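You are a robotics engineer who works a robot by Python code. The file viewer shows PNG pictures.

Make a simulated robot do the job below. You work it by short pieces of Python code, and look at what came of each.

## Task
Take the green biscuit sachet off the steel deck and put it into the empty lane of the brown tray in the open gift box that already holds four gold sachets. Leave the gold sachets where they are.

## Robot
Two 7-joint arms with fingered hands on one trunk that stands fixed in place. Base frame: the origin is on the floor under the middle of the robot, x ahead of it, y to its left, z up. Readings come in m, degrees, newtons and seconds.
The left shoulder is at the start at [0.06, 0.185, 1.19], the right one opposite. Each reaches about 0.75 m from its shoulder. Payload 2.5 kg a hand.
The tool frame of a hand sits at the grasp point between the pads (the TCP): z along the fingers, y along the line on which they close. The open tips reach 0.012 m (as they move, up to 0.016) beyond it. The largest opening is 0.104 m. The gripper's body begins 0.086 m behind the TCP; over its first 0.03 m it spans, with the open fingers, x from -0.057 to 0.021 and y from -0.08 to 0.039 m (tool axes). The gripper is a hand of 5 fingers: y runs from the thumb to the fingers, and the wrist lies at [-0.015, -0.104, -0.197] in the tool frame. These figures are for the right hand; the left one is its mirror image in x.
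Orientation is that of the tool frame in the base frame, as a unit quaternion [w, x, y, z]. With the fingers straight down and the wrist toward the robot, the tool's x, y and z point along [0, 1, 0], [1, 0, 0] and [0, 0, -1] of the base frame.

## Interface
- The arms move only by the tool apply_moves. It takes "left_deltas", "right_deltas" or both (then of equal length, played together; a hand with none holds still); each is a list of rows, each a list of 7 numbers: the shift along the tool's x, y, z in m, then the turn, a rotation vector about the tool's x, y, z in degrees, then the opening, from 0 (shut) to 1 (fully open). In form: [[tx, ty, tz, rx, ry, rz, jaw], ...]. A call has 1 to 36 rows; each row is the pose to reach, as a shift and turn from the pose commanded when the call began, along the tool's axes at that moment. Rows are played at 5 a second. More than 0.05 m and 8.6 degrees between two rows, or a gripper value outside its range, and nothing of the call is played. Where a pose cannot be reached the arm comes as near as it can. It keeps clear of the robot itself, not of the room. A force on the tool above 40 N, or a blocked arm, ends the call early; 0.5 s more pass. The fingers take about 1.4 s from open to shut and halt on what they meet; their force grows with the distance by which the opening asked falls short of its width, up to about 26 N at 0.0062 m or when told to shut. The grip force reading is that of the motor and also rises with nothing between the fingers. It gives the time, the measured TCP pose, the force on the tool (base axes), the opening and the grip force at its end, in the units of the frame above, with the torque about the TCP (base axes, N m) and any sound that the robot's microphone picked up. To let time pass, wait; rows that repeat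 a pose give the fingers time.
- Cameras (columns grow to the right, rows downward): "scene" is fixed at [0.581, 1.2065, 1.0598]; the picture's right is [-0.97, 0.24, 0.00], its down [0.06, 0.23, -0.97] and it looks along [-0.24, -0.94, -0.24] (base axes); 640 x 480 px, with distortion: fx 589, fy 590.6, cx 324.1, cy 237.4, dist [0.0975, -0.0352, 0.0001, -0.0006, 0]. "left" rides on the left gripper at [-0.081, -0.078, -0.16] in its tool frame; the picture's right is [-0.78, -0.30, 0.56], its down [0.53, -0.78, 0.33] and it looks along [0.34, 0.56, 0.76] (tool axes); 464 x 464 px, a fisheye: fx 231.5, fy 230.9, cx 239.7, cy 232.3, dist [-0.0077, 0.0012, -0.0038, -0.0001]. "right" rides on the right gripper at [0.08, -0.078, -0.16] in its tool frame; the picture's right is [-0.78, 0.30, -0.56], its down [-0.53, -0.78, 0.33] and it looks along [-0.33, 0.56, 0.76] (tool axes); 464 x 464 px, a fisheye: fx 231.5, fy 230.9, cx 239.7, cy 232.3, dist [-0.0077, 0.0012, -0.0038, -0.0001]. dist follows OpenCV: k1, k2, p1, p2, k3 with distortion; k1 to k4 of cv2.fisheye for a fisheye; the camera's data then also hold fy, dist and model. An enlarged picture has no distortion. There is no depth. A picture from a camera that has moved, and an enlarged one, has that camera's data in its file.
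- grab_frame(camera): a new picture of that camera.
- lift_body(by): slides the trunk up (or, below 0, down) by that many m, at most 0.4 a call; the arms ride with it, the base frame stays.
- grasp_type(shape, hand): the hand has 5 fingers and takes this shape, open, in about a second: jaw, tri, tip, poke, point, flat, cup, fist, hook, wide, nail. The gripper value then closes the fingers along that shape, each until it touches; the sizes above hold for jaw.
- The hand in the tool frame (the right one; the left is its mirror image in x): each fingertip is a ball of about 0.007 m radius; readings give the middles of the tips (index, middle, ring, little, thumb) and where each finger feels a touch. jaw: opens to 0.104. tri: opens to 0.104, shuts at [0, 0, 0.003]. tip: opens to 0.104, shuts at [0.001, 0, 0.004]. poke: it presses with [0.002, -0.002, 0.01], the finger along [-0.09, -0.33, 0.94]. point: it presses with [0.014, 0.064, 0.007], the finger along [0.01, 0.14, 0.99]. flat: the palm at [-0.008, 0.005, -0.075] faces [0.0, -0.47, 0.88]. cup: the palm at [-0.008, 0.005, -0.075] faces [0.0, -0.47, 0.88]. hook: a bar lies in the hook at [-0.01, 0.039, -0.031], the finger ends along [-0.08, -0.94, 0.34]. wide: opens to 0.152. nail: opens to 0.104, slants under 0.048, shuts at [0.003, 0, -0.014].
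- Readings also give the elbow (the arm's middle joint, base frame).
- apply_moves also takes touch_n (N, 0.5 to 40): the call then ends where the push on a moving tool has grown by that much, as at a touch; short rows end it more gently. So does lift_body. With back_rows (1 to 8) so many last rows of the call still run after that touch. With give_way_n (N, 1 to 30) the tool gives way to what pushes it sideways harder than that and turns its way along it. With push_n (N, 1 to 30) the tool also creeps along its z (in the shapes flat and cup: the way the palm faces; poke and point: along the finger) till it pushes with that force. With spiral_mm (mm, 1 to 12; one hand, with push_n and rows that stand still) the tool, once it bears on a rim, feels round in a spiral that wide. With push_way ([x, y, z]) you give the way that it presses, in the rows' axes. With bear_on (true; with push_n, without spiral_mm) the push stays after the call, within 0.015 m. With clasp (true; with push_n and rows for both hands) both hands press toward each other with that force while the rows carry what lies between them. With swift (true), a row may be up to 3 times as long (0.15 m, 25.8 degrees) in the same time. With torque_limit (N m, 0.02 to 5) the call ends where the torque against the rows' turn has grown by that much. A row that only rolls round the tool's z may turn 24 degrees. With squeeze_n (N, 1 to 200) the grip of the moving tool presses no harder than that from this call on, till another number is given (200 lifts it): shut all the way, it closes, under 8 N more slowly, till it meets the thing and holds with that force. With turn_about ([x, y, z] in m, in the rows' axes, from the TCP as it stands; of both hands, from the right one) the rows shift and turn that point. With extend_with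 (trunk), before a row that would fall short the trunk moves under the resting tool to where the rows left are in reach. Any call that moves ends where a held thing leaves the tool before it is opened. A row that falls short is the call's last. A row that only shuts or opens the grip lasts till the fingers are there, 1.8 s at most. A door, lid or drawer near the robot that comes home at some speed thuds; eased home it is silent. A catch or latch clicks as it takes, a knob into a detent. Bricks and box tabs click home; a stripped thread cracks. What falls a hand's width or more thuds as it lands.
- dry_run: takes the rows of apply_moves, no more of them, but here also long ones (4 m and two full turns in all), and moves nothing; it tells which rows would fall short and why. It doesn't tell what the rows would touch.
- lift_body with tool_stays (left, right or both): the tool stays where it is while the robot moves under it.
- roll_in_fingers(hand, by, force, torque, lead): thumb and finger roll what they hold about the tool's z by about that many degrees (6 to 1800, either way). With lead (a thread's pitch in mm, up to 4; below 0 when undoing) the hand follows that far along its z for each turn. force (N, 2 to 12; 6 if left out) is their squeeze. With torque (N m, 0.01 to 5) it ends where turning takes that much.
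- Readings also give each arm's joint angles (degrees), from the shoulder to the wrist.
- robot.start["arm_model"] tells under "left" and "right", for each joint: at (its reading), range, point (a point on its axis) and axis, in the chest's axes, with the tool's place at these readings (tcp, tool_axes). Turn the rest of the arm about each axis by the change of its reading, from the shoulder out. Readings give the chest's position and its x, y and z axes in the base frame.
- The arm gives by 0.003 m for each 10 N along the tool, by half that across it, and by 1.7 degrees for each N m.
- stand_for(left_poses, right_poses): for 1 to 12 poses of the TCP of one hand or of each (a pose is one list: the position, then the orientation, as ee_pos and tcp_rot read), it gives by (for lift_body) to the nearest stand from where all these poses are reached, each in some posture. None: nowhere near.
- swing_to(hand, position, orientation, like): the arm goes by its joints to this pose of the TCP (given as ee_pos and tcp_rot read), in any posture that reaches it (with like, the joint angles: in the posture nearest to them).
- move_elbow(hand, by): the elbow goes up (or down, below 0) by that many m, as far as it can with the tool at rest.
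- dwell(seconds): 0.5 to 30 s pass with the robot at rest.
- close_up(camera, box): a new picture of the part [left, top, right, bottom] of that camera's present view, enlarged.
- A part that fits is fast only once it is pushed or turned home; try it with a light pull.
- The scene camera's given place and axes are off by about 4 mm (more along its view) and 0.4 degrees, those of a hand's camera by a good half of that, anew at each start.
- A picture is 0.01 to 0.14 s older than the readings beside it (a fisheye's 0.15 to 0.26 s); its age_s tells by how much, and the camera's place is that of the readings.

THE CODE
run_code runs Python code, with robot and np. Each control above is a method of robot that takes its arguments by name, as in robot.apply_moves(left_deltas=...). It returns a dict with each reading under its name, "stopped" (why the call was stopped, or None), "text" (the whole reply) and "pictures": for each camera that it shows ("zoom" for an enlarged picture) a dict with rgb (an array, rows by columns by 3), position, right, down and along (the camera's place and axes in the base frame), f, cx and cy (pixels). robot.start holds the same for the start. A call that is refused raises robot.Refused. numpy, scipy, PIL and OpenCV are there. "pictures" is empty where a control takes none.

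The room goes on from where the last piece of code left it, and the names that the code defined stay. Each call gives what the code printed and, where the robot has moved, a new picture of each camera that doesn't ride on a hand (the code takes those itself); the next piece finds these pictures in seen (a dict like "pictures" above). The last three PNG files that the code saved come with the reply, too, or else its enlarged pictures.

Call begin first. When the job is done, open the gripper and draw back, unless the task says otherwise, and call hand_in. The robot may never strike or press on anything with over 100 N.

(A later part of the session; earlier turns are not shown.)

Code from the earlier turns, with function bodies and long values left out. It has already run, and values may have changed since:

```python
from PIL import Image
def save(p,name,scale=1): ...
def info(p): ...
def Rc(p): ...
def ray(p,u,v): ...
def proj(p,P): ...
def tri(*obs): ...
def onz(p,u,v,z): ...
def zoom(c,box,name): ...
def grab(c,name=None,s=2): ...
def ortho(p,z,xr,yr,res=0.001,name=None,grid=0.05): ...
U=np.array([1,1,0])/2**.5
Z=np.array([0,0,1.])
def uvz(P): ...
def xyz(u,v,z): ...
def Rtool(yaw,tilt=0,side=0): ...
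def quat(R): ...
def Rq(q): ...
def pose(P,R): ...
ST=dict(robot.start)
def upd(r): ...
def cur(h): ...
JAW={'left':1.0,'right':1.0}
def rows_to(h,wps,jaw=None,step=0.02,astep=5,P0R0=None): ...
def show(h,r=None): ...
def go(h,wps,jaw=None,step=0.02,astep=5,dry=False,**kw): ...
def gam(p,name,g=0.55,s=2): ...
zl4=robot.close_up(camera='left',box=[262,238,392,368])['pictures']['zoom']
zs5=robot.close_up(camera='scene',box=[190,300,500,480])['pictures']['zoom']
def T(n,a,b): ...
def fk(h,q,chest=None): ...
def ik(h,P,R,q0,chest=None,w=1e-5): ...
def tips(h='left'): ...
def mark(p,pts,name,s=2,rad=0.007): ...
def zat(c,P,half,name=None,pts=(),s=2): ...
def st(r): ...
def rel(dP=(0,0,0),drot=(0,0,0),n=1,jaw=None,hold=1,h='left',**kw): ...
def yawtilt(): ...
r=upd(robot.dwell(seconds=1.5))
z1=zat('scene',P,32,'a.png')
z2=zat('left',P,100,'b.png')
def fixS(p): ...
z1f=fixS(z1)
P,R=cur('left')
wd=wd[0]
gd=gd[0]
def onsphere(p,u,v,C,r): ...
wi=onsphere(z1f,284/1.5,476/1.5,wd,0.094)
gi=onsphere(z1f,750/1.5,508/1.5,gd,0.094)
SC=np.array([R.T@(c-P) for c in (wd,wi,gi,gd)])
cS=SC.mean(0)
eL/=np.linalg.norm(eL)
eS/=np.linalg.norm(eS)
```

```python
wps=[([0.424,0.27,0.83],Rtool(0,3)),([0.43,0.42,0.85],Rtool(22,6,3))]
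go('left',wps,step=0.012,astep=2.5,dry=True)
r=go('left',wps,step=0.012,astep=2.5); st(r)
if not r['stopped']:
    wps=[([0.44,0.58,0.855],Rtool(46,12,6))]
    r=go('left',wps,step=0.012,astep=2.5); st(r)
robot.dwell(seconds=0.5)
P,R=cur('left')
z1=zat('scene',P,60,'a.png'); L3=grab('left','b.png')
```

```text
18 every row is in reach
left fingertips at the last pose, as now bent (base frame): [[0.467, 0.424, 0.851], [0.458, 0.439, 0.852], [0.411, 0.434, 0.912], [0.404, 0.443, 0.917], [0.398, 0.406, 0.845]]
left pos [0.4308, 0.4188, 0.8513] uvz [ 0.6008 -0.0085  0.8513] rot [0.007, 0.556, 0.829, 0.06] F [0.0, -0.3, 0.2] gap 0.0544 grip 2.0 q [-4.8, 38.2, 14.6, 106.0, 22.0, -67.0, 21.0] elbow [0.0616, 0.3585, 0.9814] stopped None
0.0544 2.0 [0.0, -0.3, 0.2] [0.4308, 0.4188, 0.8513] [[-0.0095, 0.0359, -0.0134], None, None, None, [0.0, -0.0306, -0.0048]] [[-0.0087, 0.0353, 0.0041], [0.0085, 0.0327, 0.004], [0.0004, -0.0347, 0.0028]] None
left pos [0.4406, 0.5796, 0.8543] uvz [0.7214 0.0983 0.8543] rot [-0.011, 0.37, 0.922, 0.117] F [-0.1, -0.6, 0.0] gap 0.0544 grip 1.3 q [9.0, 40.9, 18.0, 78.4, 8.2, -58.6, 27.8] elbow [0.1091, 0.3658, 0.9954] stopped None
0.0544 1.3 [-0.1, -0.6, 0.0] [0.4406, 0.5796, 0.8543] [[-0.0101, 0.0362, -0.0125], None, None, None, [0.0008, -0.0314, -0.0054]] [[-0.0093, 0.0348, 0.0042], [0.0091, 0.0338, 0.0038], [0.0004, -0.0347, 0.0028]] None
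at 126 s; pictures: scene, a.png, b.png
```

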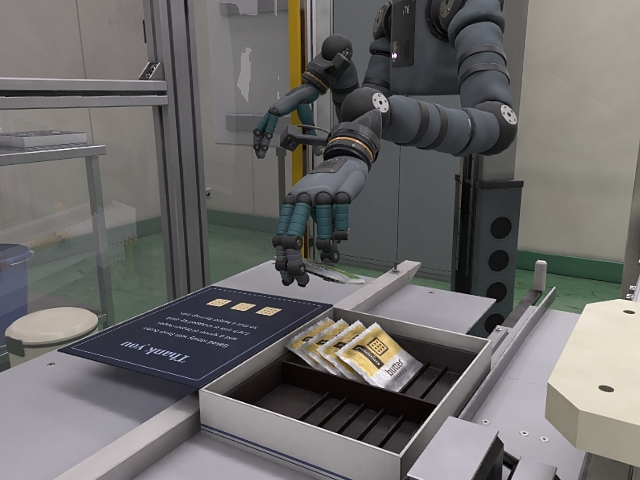

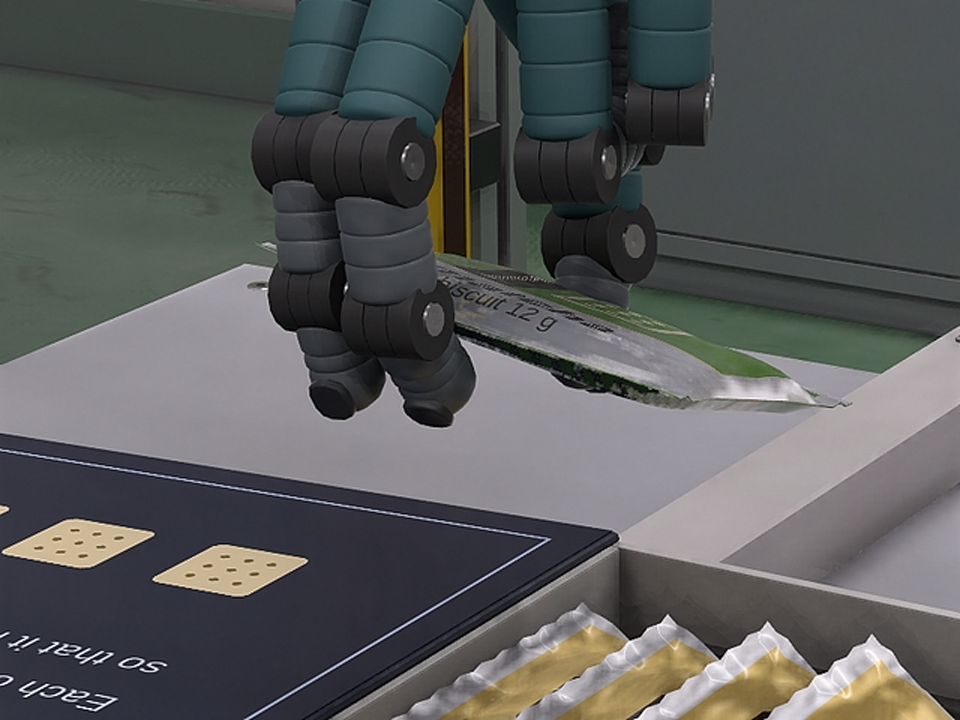

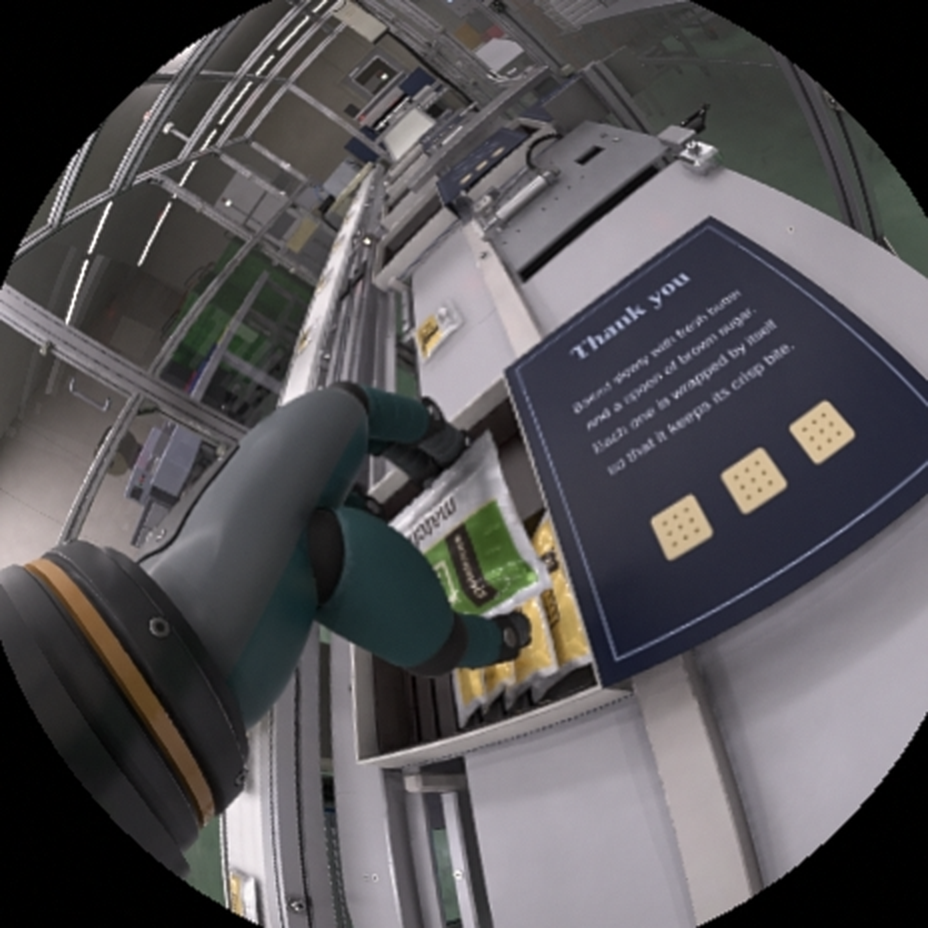

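```python
r=rel(jaw=0.485,squeeze_n=3,hold=1); st(r)
r=go('left',[(xyz(0.775,0.125,0.86),Rtool(47,16,7))],step=0.01,astep=2); st(r)
r=upd(robot.lift_body(by=-0.11,tool_stays='left')); st(r); show('left'); show('right'); print(ST['chest position'])
```

```text
0.0538 2.8 [0.7, 0.1, 0.7] [0.4403, 0.5796, 0.8541] [[-0.0105, 0.0361, -0.0129], None, None, None, [-0.0005, -0.0313, -0.0052]] [[-0.0093, 0.0348, 0.0042], [0.0088, 0.033, 0.004], [0.0004, -0.0347, 0.0028]] None
left pos [0.4618, 0.6371, 0.8613] uvz [0.777  0.124  0.8613] rot [-0.003, 0.357, 0.922, 0.149] F [0.4, 0.4, -0.1] gap 0.0528 grip 2.4 q [20.1, 44.1, 14.7, 60.1, 7.9, -47.3, 24.0] elbow [0.1419, 0.3766, 1.016] stopped None
0.0528 2.4 [0.4, 0.4, -0.1] [0.4618, 0.6371, 0.8613] [[-0.0104, 0.0357, -0.0128], None, None, None, [0.0001, -0.0308, -0.0052]] [[-0.0093, 0.0348, 0.0042], [0.0088, 0.033, 0.004], [0.0001, -0.0341, 0.0032]] None
0.0528 3.1 [0.9, -0.2, 0.1] [0.4604, 0.6351, 0.862] [[-0.0094, 0.0362, -0.0131], None, None, None, [0.0002, -0.0309, -0.0063]] [[-0.0093, 0.0348, 0.0042], [0.0088, 0.033, 0.004], [0.0001, -0.0341, 0.0032]] None
left pos [0.4604, 0.6351, 0.862] uvz [0.7746 0.1235 0.862 ] rot [-0.003, 0.357, 0.922, 0.149] F [0.9, -0.2, 0.1] gap 0.0528 grip 3.1 q [24.8, 52.1, 14.8, 72.1, 14.7, -65.2, 20.7] elbow [0.1443, 0.4, 0.9411] stopped None
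right pos [0.3561, 0.01, 0.8183] uvz [ 0.2589 -0.2447  0.8183] rot [0.0, 0.707, 0.707, -0.003] F [0.0, 0.4, -0.2] gap 0.1037 grip 0.0 q [17.0, -4.9, -45.6, 127.9, -19.4, -115.5, 34.4] elbow [0.1506, -0.1469, 0.828] stopped None
[0.0029, 0.0029, 1.0811]
at 131 s; pictures: scene
```

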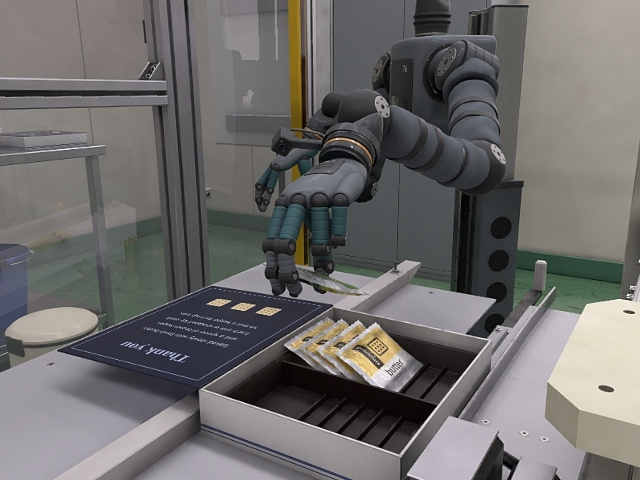

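```python
r=go('left',[(xyz(0.815,0.16,0.855),Rtool(48,20,8))],step=0.01,astep=2); st(r)
r=upd(robot.lift_body(by=-0.115,tool_stays='left')); st(r); show('left'); print(ST['chest position'])
for t in (16,18,20,22):
    print(t); go('left',[(xyz(0.846,0.175,0.835),Rtool(48,t+2,8)),(xyz(0.846,0.175,0.786),Rtool(48,t,8))],step=0.01,astep=2,dry=True)
```

```text
left pos [0.462, 0.69, 0.8561] uvz [0.8146 0.1612 0.8561] rot [-0.005, 0.337, 0.923, 0.188] F [-0.3, -0.3, -0.5] gap 0.0528 grip 3.0 q [31.2, 53.2, 12.1, 57.0, 11.8, -52.0, 18.1] elbow [0.1565, 0.4061, 0.9556] stopped None
0.0528 3.0 [-0.3, -0.3, -0.5] [0.462, 0.69, 0.8561] [[-0.0102, 0.0358, -0.0131], None, None, None, [0.0004, -0.0309, -0.0065]] [[-0.0093, 0.0348, 0.0042], [0.0088, 0.033, 0.004], [0.0001, -0.0341, 0.0032]] None
0.0528 2.9 [-0.5, -0.4, -0.5] [0.4619, 0.6905, 0.8562] [[-0.0097, 0.0364, -0.0129], None, None, None, [0.0008, -0.0309, -0.0062]] [[-0.0093, 0.0348, 0.0042], [0.0088, 0.033, 0.004], [0.0001, -0.0341, 0.0032]] None
left pos [0.4619, 0.6905, 0.8562] uvz [0.8149 0.1616 0.8562] rot [-0.005, 0.337, 0.922, 0.189] F [-0.5, -0.4, -0.5] gap 0.0528 grip 2.9 q [48.7, 58.6, 5.8, 59.0, 14.1, -66.1, 11.3] elbow [0.1749, 0.4181, 0.891] stopped None
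[0.0023, 0.0022, 0.9687]
16
9 every row is in reach
left fingertips at the last pose, as now bent (base frame): [[0.505, 0.742, 0.79], [0.49, 0.752, 0.791], [0.447, 0.715, 0.845], [0.437, 0.721, 0.851], [0.453, 0.698, 0.773]]
18
9 every row is in reach
left fingertips at the last pose, as now bent (base frame): [[0.505, 0.742, 0.791], [0.49, 0.752, 0.792], [0.446, 0.714, 0.844], [0.435, 0.719, 0.85], [0.454, 0.698, 0.772]]
20
9 every row is in reach
left fingertips at the last pose, as now bent (base frame): [[0.505, 0.741, 0.792], [0.489, 0.751, 0.794], [0.444, 0.712, 0.843], [0.434, 0.717, 0.849], [0.454, 0.699, 0.77]]
22
9 every row is in reach
left fingertips at the last pose, as now bent (base frame): [[0.504, 0.741, 0.793], [0.489, 0.751, 0.795], [0.443, 0.711, 0.842], [0.432, 0.716, 0.847], [0.454, 0.699, 0.769]]
at 135 s; pictures: scene
```

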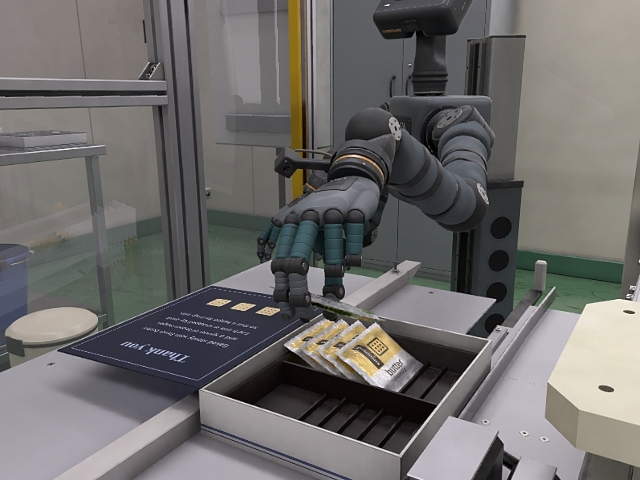

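```python
Rp=Rtool(48,19,8)
r=go('left',[(xyz(0.846,0.175,0.845),Rp),(xyz(0.846,0.175,0.825),Rp)],step=0.006,astep=2); st(r)
r=upd(robot.dwell(seconds=0.8)); show('left'); print([uvz(t).tolist() for t in tips()])
P,R=cur('left')
z1=zat('scene',P-[0,0,0.02],65,'a.png',tips()[[0,1,4]]); z2=zat('left',P-[0,0,0.02],110,None); gam(z2,'b.png',g=0.65)
```

```text
left pos [0.4755, 0.7221, 0.8231] uvz [0.8468 0.1744 0.8231] rot [-0.005, 0.341, 0.923, 0.175] F [-0.4, 0.6, -0.7] gap 0.0528 grip 3.1 q [62.7, 56.0, 0.2, 36.0, 12.5, -52.9, 3.6] elbow [0.2027, 0.4083, 0.9166] stopped None
0.0528 3.1 [-0.4, 0.6, -0.7] [0.4755, 0.7221, 0.8231] [[-0.0101, 0.0353, -0.0129], None, None, None, [0.0001, -0.0308, -0.0057]] [[-0.0093, 0.0348, 0.0042], [0.0088, 0.033, 0.004], [0.0001, -0.0341, 0.0032]] None
left pos [0.4758, 0.7223, 0.823] uvz [0.8472 0.1743 0.823 ] rot [-0.005, 0.341, 0.923, 0.175] F [1.1, -0.5, 0.1] gap 0.0528 grip 3.3 q [63.0, 56.0, 0.1, 35.7, 12.5, -52.8, 3.6] elbow [0.2022, 0.409, 0.9157] stopped None
[[0.8823, 0.1676, 0.829], [0.8788, 0.1853, 0.8309], [0.8201, 0.1894, 0.8815], [0.8176, 0.1995, 0.8872], [0.8159, 0.1731, 0.8091]]
at 139 s; pictures: scene, a.png, b.png
```

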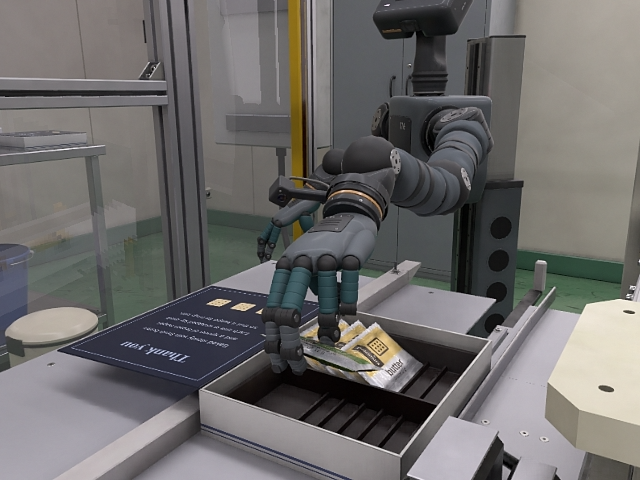

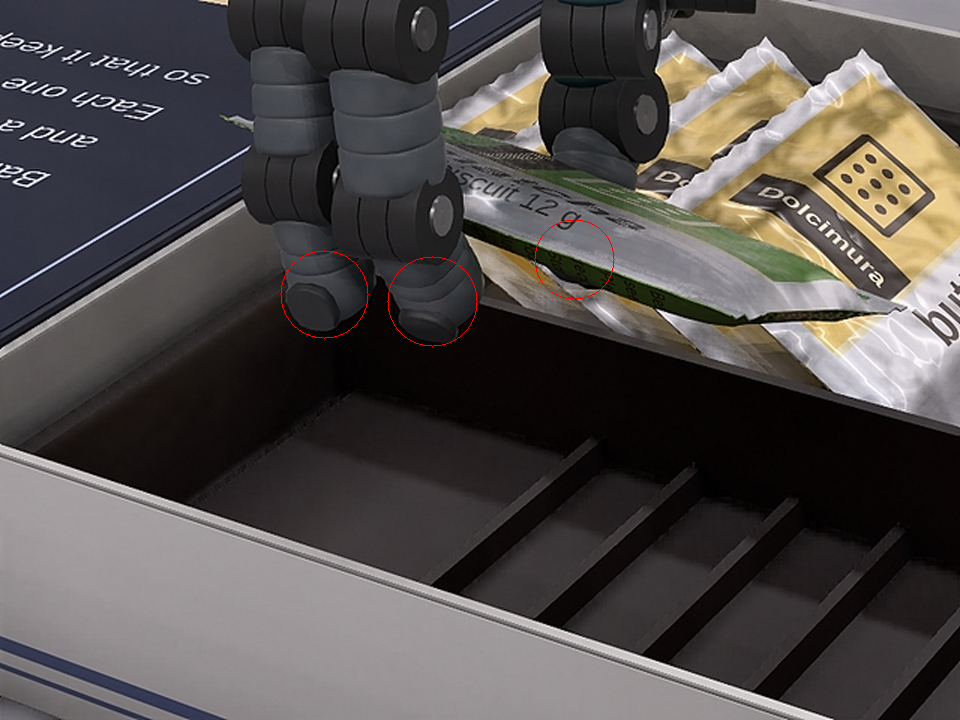

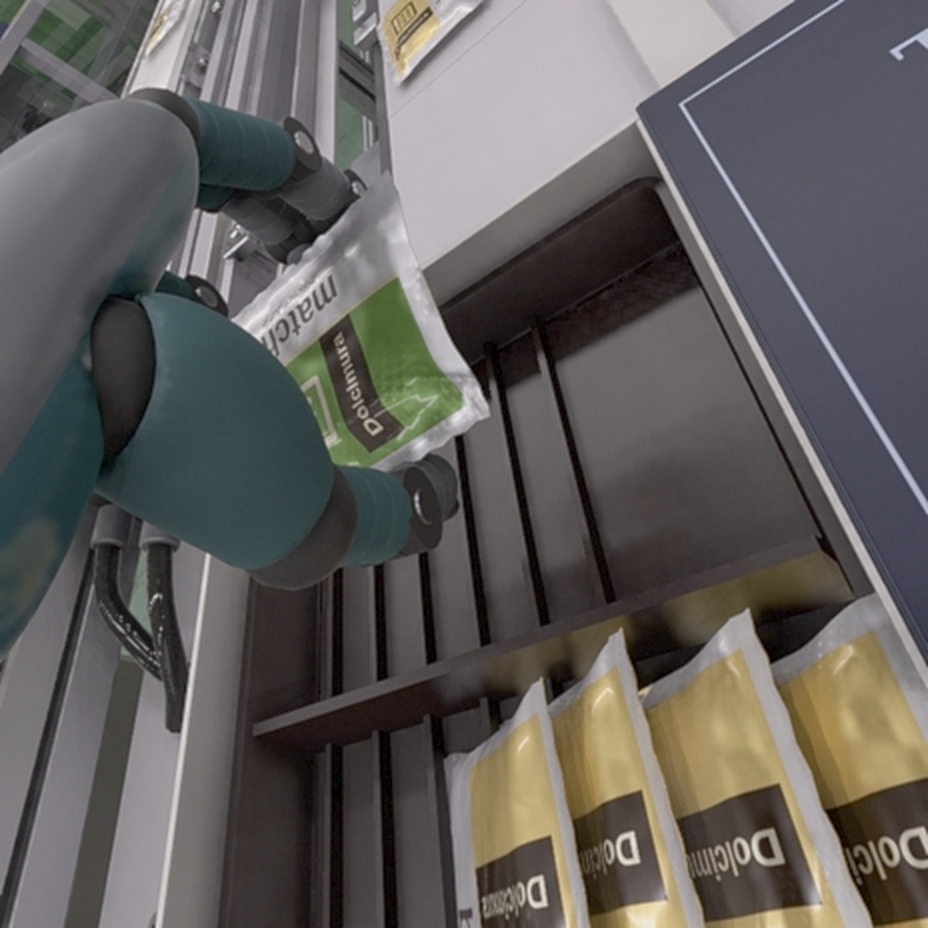

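```python
def T2(n,a,b,c=None):
    obs=[(z2,a[0]/2,a[1]/2),(zl4,b[0]/2,b[1]/2)]
    P,e=tri(*obs); s=''
    if c is not None:
        P2,e2=tri(obs[0],(zs5,c[0]/1.5,c[1]/1.5)); s=str(uvz(P2))+str(e2)
    print(n,uvz(P),e,s)
T2('D',(638,119),(482,53),(30,438)); T2('div lid end far',(815,535),(655,357),(286,356)); T2('div left end far',(253,725),(146,572))
T2('rib1',(535,317),(362,214)); T2('rib2',(488,343),(315,238)); T2('g4',(542,678),(477,459),(451,328)); T2('g3',(619,628),(537,417),(396,318))
for a in [(815,535),(612,602),(253,725)]: print('div',uvz(onz(z2,a[0]/2,a[1]/2,0.779)))
for a in [(638,119),(422,270)]: print('rim',uvz(onz(z2,a[0]/2,a[1]/2,0.797)))
for a in [(630,182),(440,307)]: print('trayrim',uvz(onz(z2,a[0]/2,a[1]/2,0.779)))
```

```text
D [0.8995 0.0947 0.7951] [0.0005, 0.0005] [0.9003 0.0938 0.7953][0.0016, 0.0016]
div lid end far [0.7888 0.1051 0.7764] [0.0003, 0.0003] [0.7879 0.1047 0.7781][0.0001, 0.0001]
div left end far [0.7881 0.28   0.7775] [0.0002, 0.0002] 
rib1 [0.889  0.1627 0.7573] [0.0004, 0.0004] 
rib2 [0.8881 0.1826 0.7589] [0.0002, 0.0002] 
g4 [0.7736 0.1612 0.7942] [0.0004, 0.0004] [0.7724 0.1607 0.7956][0.0006, 0.0006]
g3 [0.7774 0.1407 0.7957] [0.0002, 0.0002] [0.7765 0.1412 0.7962][0.001, 0.001]
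div [0.7876 0.1044 0.779 ]
div [0.7879 0.1496 0.779 ]
div [0.7874 0.2778 0.779 ]
rim [0.8968 0.0946 0.797 ]
rim [0.8965 0.1783 0.797 ]
trayrim [0.896  0.1088 0.779 ]
trayrim [0.8956 0.1865 0.779 ]
at 139 s; pictures: none, as the robot has not moved
```

```python
r=rel(dP=-0.0025*U-0.036*Z,n=20,touch_n=2.0); st(r)
r=upd(robot.dwell(seconds=0.8)); st(r); show('left'); print([uvz(t).tolist() for t in tips()])
P,R=cur('left')
z1=zat('scene',P,65,'a.png'); z2=zat('left',P,110,None); gam(z2,'b.png',g=0.65)
```

```text
0.0528 3.6 [0.5, -1.1, -0.1] [0.474, 0.7214, 0.7887] [[-0.0103, 0.0357, -0.0126], None, None, None, [0.0002, -0.0318, -0.0063]] [[-0.0093, 0.0348, 0.0042], [0.0088, 0.033, 0.004], [0.0001, -0.0341, 0.0032]] None
0.0528 3.1 [0.3, 1.6, 0.1] [0.4743, 0.7213, 0.789] [[-0.0105, 0.0361, -0.0127], None, None, None, [-0.0002, -0.031, -0.0065]] [[-0.0093, 0.0348, 0.0042], [0.0088, 0.033, 0.004], [0.0001, -0.0341, 0.0032]] None
left pos [0.4743, 0.7213, 0.789] uvz [0.8454 0.1747 0.789 ] rot [-0.005, 0.341, 0.923, 0.175] F [0.3, 1.6, 0.1] gap 0.0528 grip 3.1 q [55.4, 55.5, 2.5, 36.9, 13.8, -49.2, 6.0] elbow [0.1969, 0.4105, 0.8983] stopped None
[[0.8805, 0.1679, 0.795], [0.877, 0.1857, 0.7969], [0.8183, 0.1898, 0.8475], [0.8159, 0.1998, 0.8532], [0.8141, 0.1735, 0.7751]]
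at 144 s; pictures: scene, a.png, b.png
```

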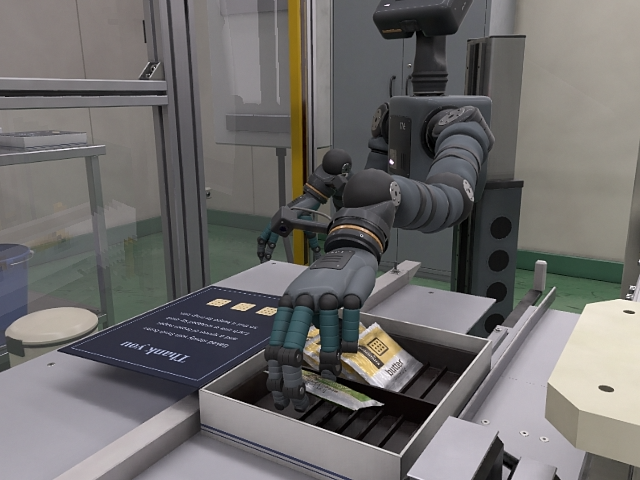

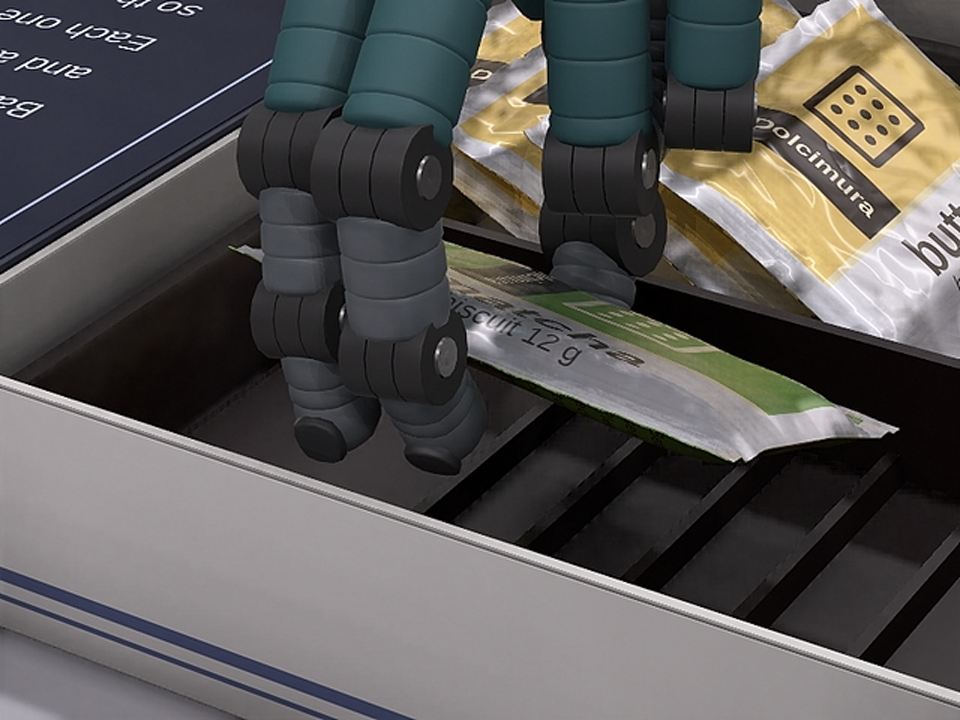

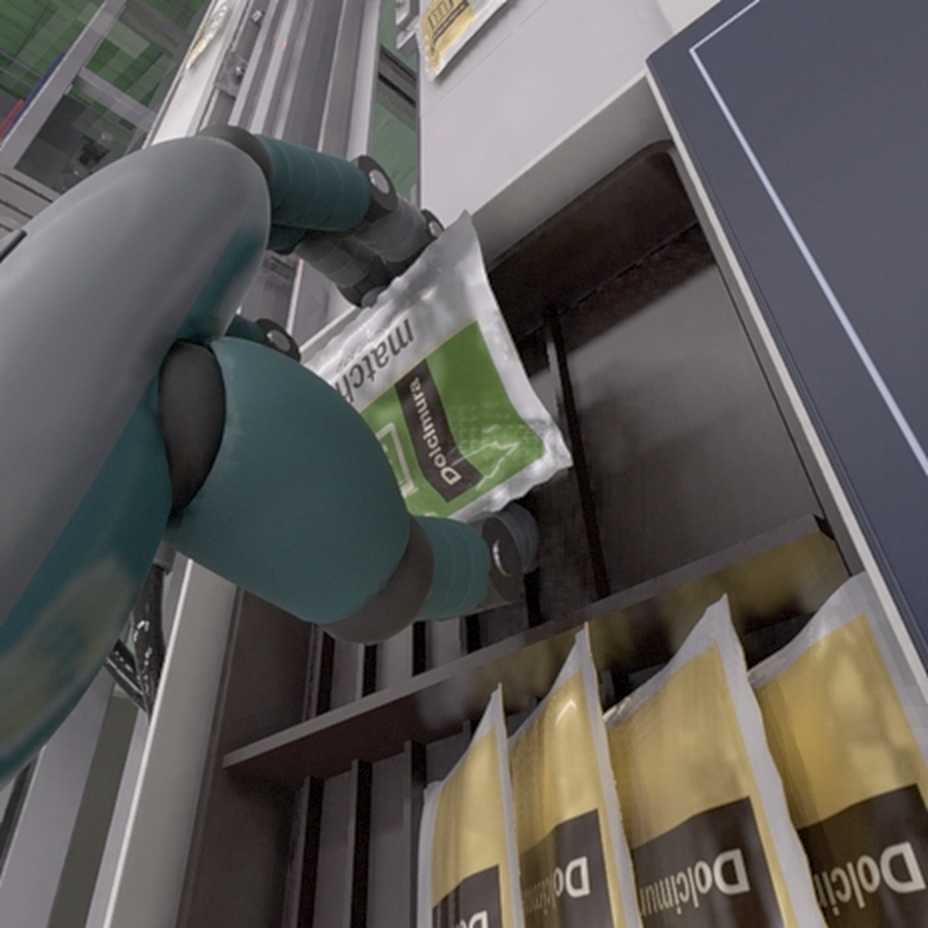

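```python
r=rel(dP=-0.0012*U-0.003*Z,n=4,touch_n=2.0); st(r)
rows=[[0,0,0,0,0,0,float(j)] for j in (0.55,0.55,0.585,0.585,0.62,0.62,0.655,0.655)]
r=upd(robot.apply_moves(left_deltas=rows)); JAW['left']=0.655; st(r)
r=upd(robot.dwell(seconds=0.8)); st(r); show('left'); print([uvz(t).tolist() for t in tips()])
P,R=cur('left')
z1=zat('scene',P,65,'a.png'); z2=zat('left',P,110,None); gam(z2,'b.png',g=0.65)
```

```text
0.0528 3.0 [0.1, 0.0, 0.0] [0.4717, 0.7193, 0.7852] [[-0.0104, 0.0361, -0.0128], None, None, None, [0.0003, -0.0313, -0.006]] [[-0.0093, 0.0348, 0.0042], [0.0088, 0.033, 0.004], [0.0001, -0.0341, 0.0032]] None
0.0656 0.1 [0.5, 0.9, -0.4] [0.4727, 0.7187, 0.7835] None [[-0.0095, 0.0409, 0.0038], [0.009, 0.041, 0.004], [0.0005, -0.0426, 0.0037]] None
0.0656 0.0 [0.6, -0.1, 0.4] [0.4727, 0.7187, 0.7835] None [[-0.0095, 0.0409, 0.0038], [0.009, 0.041, 0.004], [0.0005, -0.0426, 0.0037]] None
left pos [0.4727, 0.7187, 0.7835] uvz [0.8424 0.1739 0.7835] rot [-0.005, 0.341, 0.923, 0.175] F [0.6, -0.1, 0.4] gap 0.0656 grip 0.0 q [53.9, 55.5, 2.9, 37.9, 14.1, -49.2, 6.5] elbow [0.1974, 0.4098, 0.895] stopped None
[[0.8832, 0.1673, 0.7918], [0.8816, 0.1856, 0.794], [0.8155, 0.1897, 0.8369], [0.8128, 0.2003, 0.8439], [0.8032, 0.1728, 0.7665]]
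at 149 s; pictures: scene, a.png, b.png
```

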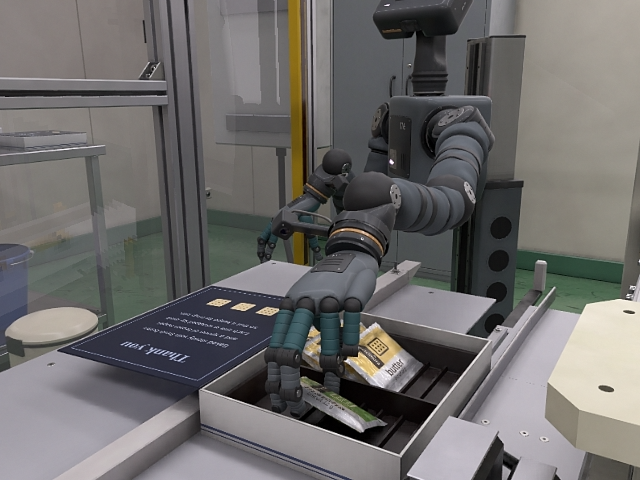

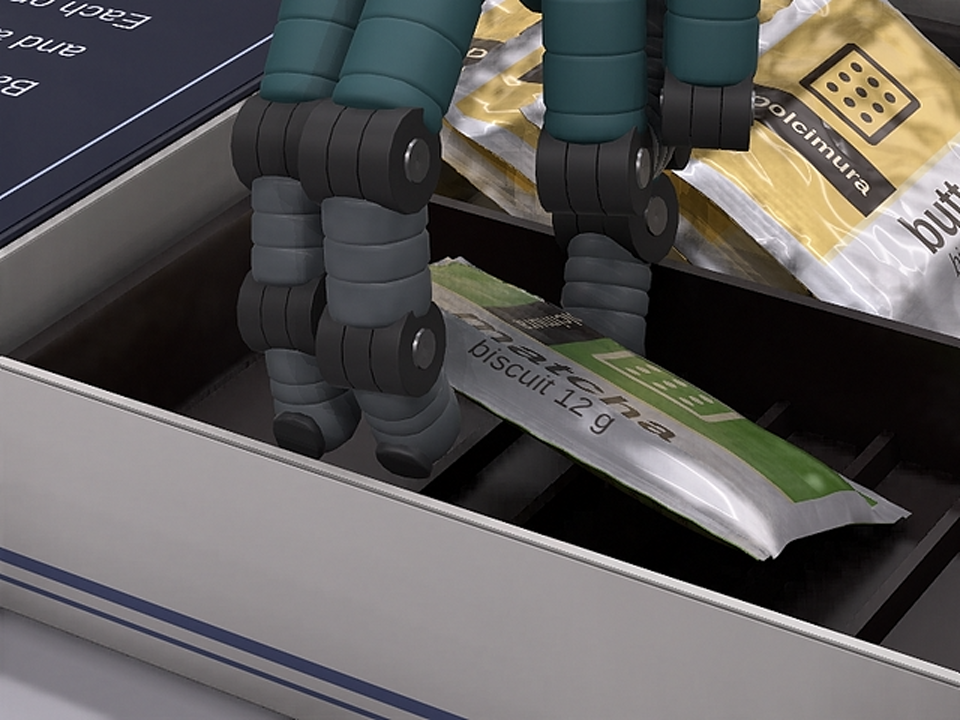

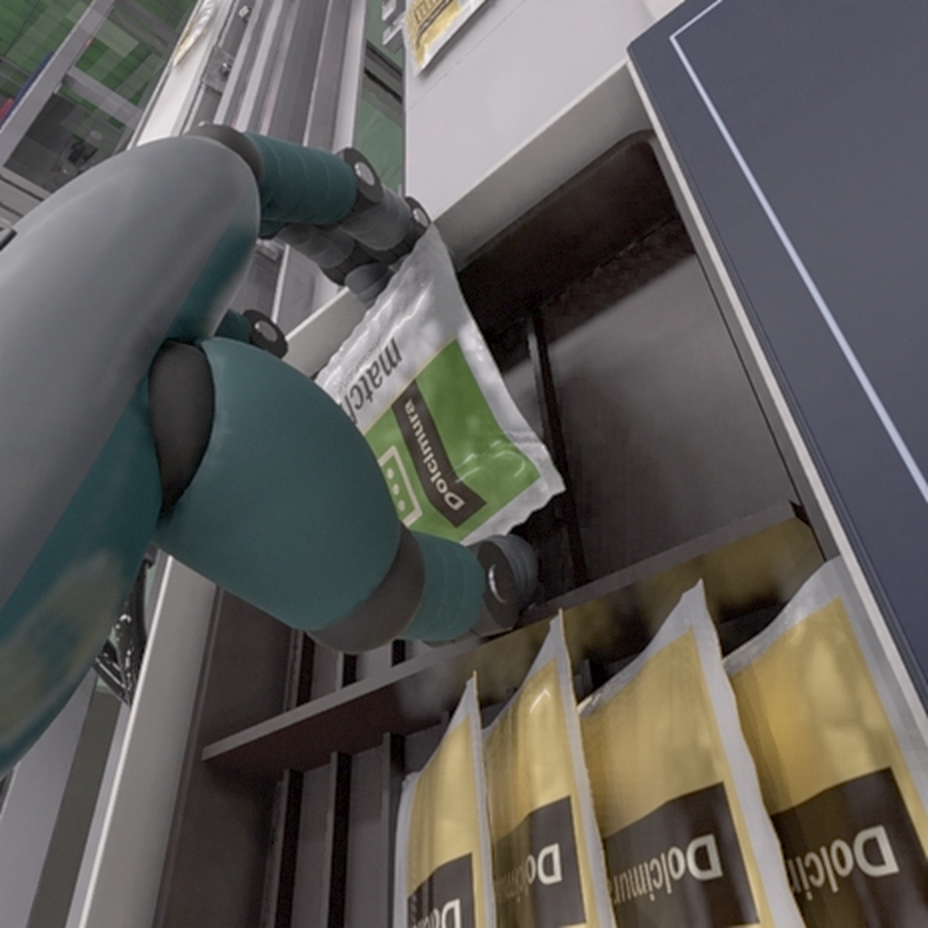

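```python
P,R=cur('left')
t=R.T@(0.003*U+0.002*Z)
rows=[[*map(float,t*s),0,0,0,float(j)] for s,j in ((0.3,0.655),(0.5,0.69),(0.7,0.69),(1,0.725),(1,0.725),(1,0.725))]
r=upd(robot.apply_moves(left_deltas=rows)); JAW['left']=0.725; st(r); print([l for l in r['text'].split('\n') if 'sound' in l or 'hear' in l])
r=upd(robot.dwell(seconds=1.0)); st(r); show('left'); print([uvz(t).tolist() for t in tips()])
P,R=cur('left')
z1=zat('scene',P,65,'a.png'); z2=zat('left',P,110,None); gam(z2,'b.png',g=0.65)
```

```text
0.0725 0.0 [-0.8, 0.7, 0.8] [0.4743, 0.7207, 0.786] None [[-0.0089, 0.0454, 0.0038], [0.0075, 0.0451, 0.0039], [-0.0001, -0.0448, 0.0032]] None
[]
0.0725 0.1 [0.1, 0.0, 1.0] [0.4741, 0.7208, 0.786] None [[-0.0089, 0.0454, 0.0038], [0.0075, 0.0451, 0.0039], [-0.0001, -0.0448, 0.0032]] None
left pos [0.4741, 0.7208, 0.786] uvz [0.8449 0.1744 0.786 ] rot [-0.005, 0.341, 0.923, 0.175] F [0.1, 0.0, 1.0] gap 0.0725 grip 0.1 q [56.8, 55.2, 1.9, 35.2, 13.4, -48.3, 5.5] elbow [0.1978, 0.4092, 0.8985] stopped None
[[0.8899, 0.1686, 0.7958], [0.8881, 0.1848, 0.7977], [0.818, 0.1902, 0.8394], [0.8153, 0.2008, 0.8464], [0.8035, 0.1725, 0.7686]]
at 151 s; pictures: scene, a.png, b.png
```

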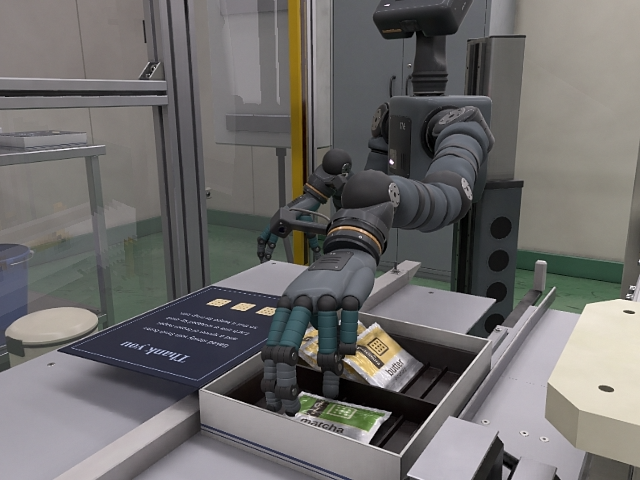

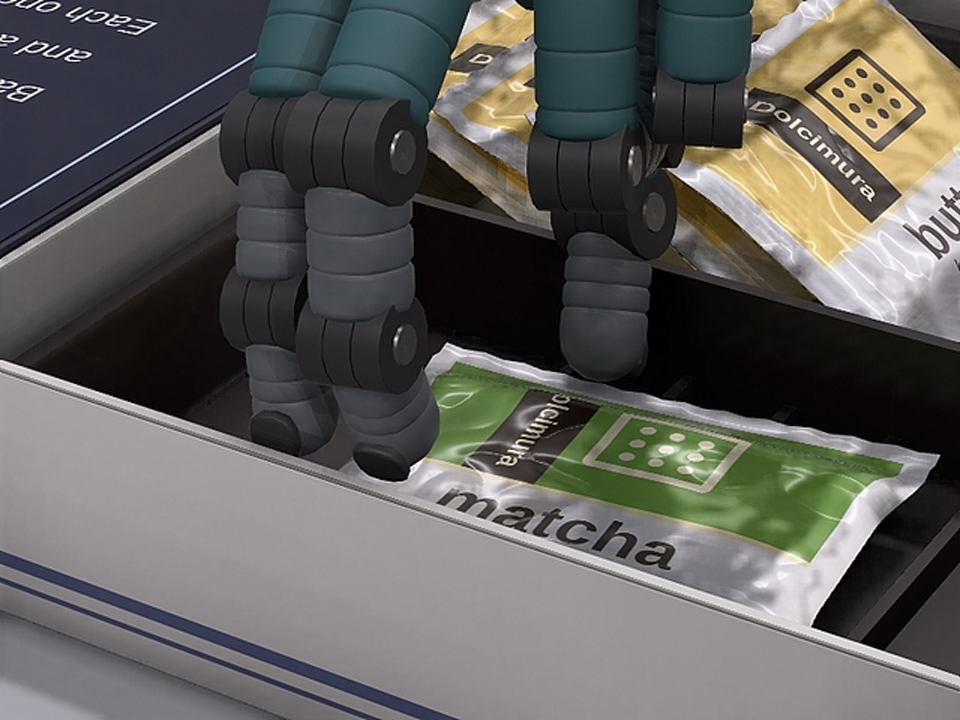

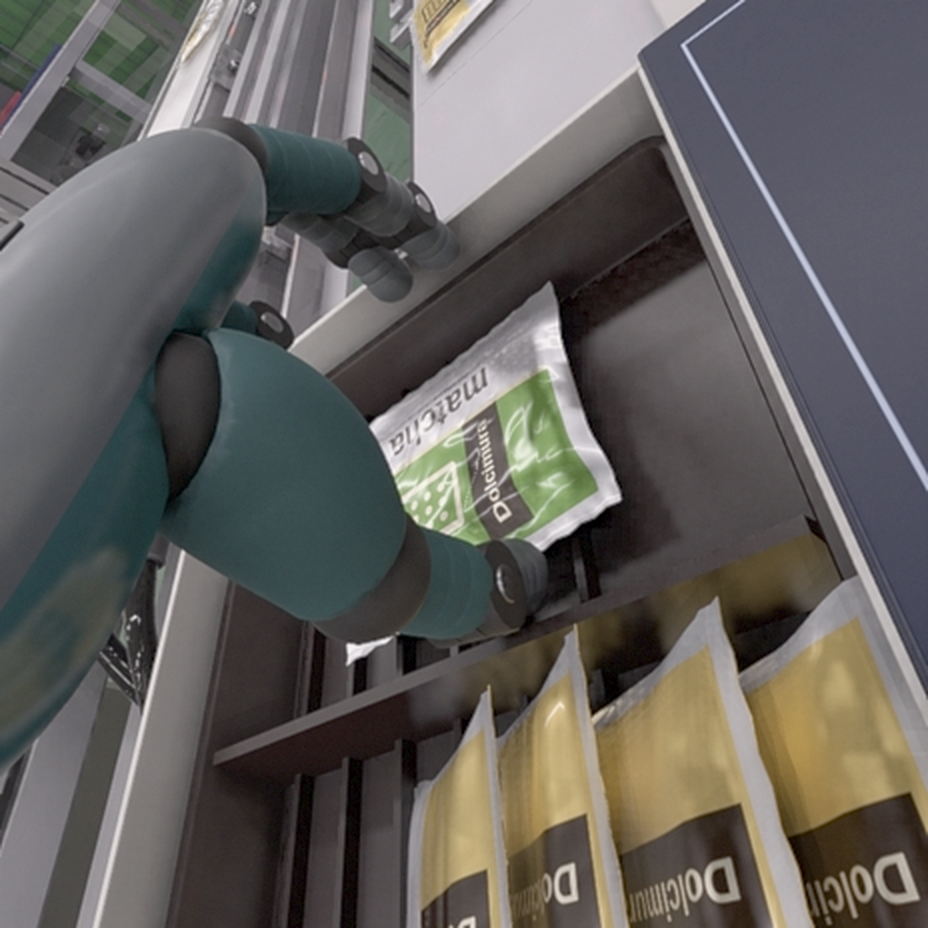

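```python
r=rel(dP=0.03*Z,n=12,touch_n=3.0); st(r)
if not r['stopped']:
    r=go('left',[(xyz(0.84,0.175,0.85),Rtool(48,21,8)),(xyz(0.80,0.19,0.89),Rtool(46,20,2))],step=0.012,astep=3)
    r=rel(jaw=1.0)
    r=upd(robot.lift_body(by=0.08)); show('left')
robot.dwell(seconds=1.0)
zf=robot.close_up(camera='scene',box=[190,300,500,480])['pictures']['zoom']; gam(zf,'a.png',s=1.5)
z2=zat('left',xyz(0.79,0.19,0.77),95,None); gam(z2,'b.png',g=0.65)
```

```text
0.0725 0.0 [0.1, -0.4, -0.5] [0.4745, 0.721, 0.8172] None [[-0.0089, 0.0454, 0.0038], [0.0075, 0.0451, 0.0039], [-0.0001, -0.0448, 0.0032]] None
left pos [0.4302, 0.7008, 0.8907] uvz [0.7997 0.1913 0.8907] rot [0.05, 0.369, 0.912, 0.172] F [-0.1, -0.6, 0.8] gap 0.0725 grip 0.1 q [45.2, 64.3, 15.6, 60.7, 27.0, -69.0, 2.1] elbow [0.1522, 0.4322, 0.9001] stopped None
left pos [0.4303, 0.7011, 0.9674] uvz [0.8    0.1915 0.9674] rot [0.051, 0.369, 0.912, 0.17] F [0.0, -0.7, -0.7] gap 0.1016 grip 0.1 q [46.5, 64.7, 14.2, 60.2, 27.3, -69.1, 2.2] elbow [0.1526, 0.4303, 0.9811] stopped None
at 160 s; pictures: scene, a.png, b.png
```

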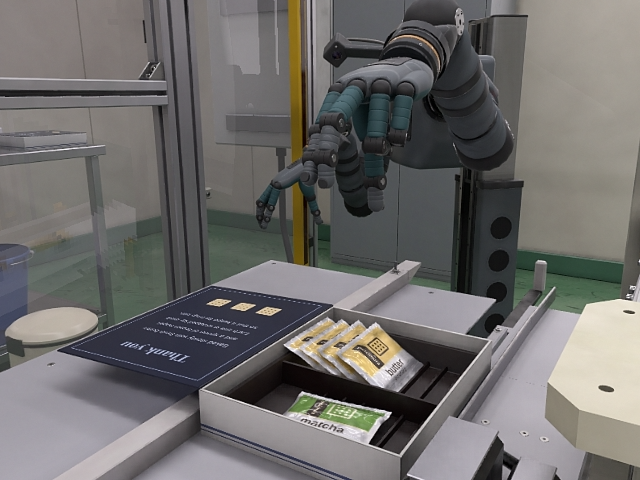

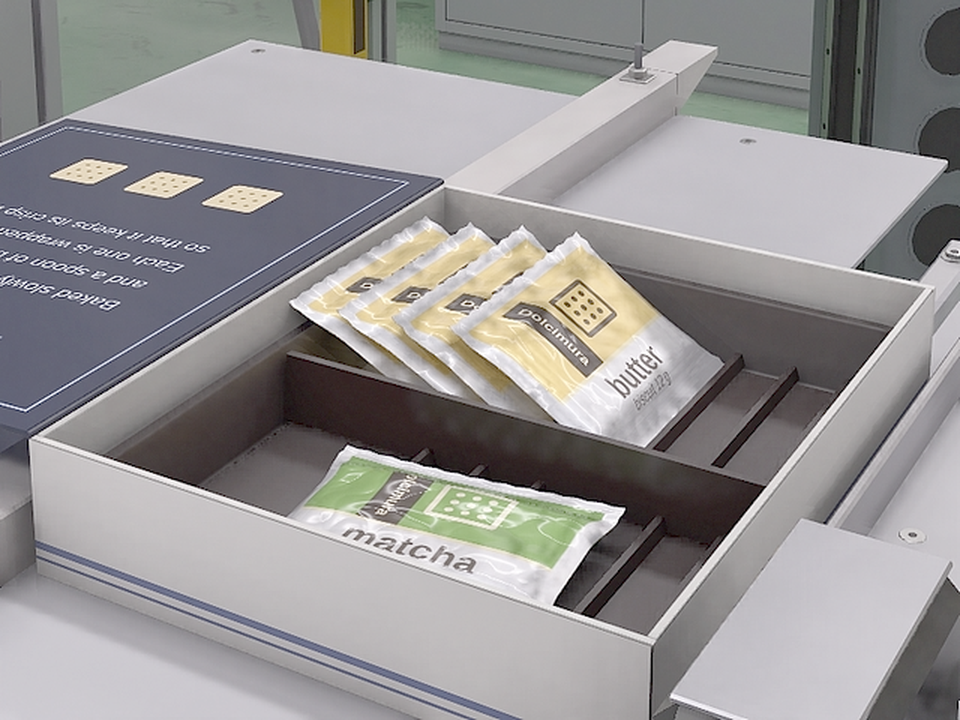

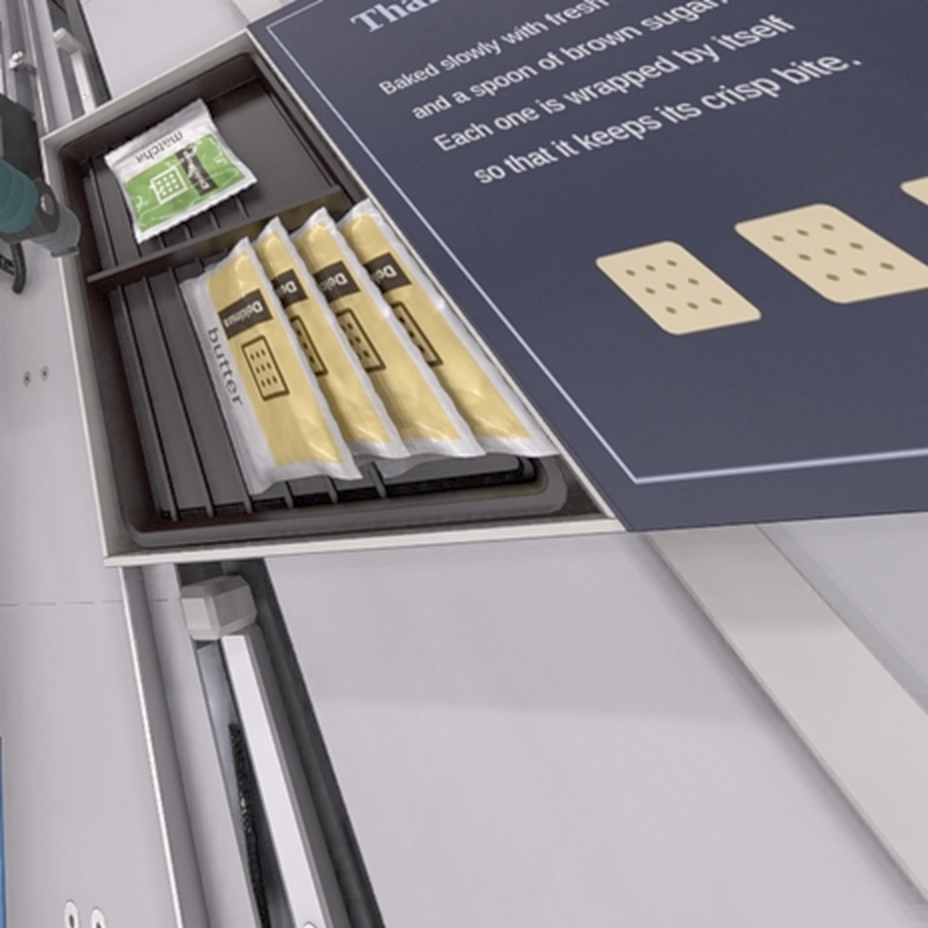

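```python
r=upd(robot.lift_body(by=0.14)); show('left')
r=go('left',[([0.36,0.50,1.05],Rtool(20,8))],step=0.02,astep=3)
r=upd(robot.dwell(seconds=2.0)); show('left'); show('right')
zf=robot.close_up(camera='scene',box=[190,300,500,480])['pictures']['zoom']
both=np.hstack([zs5['rgb'],zf['rgb']]); Image.fromarray(((both/255.)**0.7*255).astype('uint8')).save('a.png')
for n,a,b in [('gd',(256,180),(347,446)),('gi',(138,242),(625,508))]:
    P,e=tri((z2,a[0]/2,a[1]/2),(zf,b[0]/1.5,b[1]/1.5)); print(n,uvz(P),e)
for a in [(200,98),(104,153)]: print(uvz(onz(z2,a[0]/2,a[1]/2,0.765)))
```

```text
left pos [0.4322, 0.7014, 1.1078] uvz [0.8016 0.1904 1.1078] rot [0.05, 0.369, 0.912, 0.169] F [0.2, -0.6, 0.3] gap 0.1016 grip 0.1 q [46.5, 64.5, 14.5, 60.2, 27.0, -69.2, 2.0] elbow [0.1546, 0.4259, 1.1224] stopped None
left pos [0.359, 0.499, 1.0513] uvz [0.6067 0.099  1.0513] rot [0.042, 0.57, 0.818, 0.059] F [0.8, 0.2, -0.1] gap 0.1016 grip 0.1 q [8.9, 48.8, 49.1, 111.4, 46.4, -103.4, -0.5] elbow [0.0981, 0.3966, 1.0217] stopped None
left pos [0.3593, 0.4994, 1.0514] uvz [0.6072 0.0991 1.0514] rot [0.042, 0.571, 0.818, 0.058] F [0.3, 0.2, -0.3] gap 0.1016 grip 0.0 q [9.1, 48.9, 49.0, 111.3, 46.4, -103.5, -0.5] elbow [0.097, 0.4013, 1.0235] stopped None
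right pos [0.3564, 0.009, 0.9252] uvz [ 0.2584 -0.2456  0.9252] rot [0.0, 0.707, 0.707, -0.002] F [0.5, -0.7, -0.2] gap 0.1037 grip 0.0 q [17.2, -4.9, -45.6, 127.8, -19.3, -115.6, 34.5] elbow [0.1476, -0.148, 0.9337] stopped None
gd [0.812  0.1455 0.7667] [0.0, 0.0]
gi [0.8023 0.2391 0.7676] [0.0001, 0.0001]
[0.8864 0.1529 0.765 ]
[0.8801 0.2473 0.765 ]
at 167 s; pictures: scene, a.png
```

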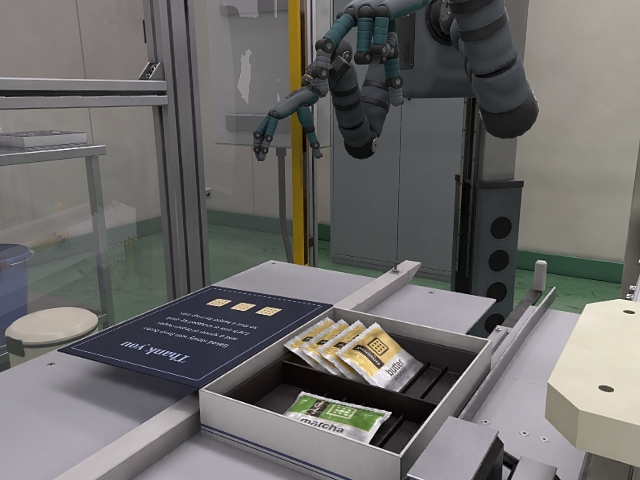

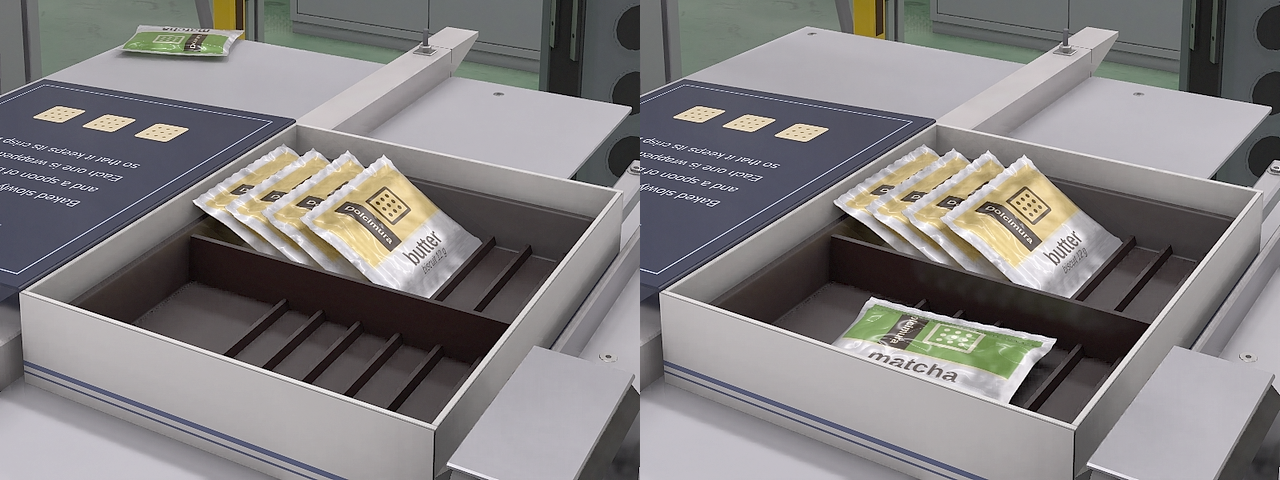

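Request:
hand_in()

```text
Handed in.
```

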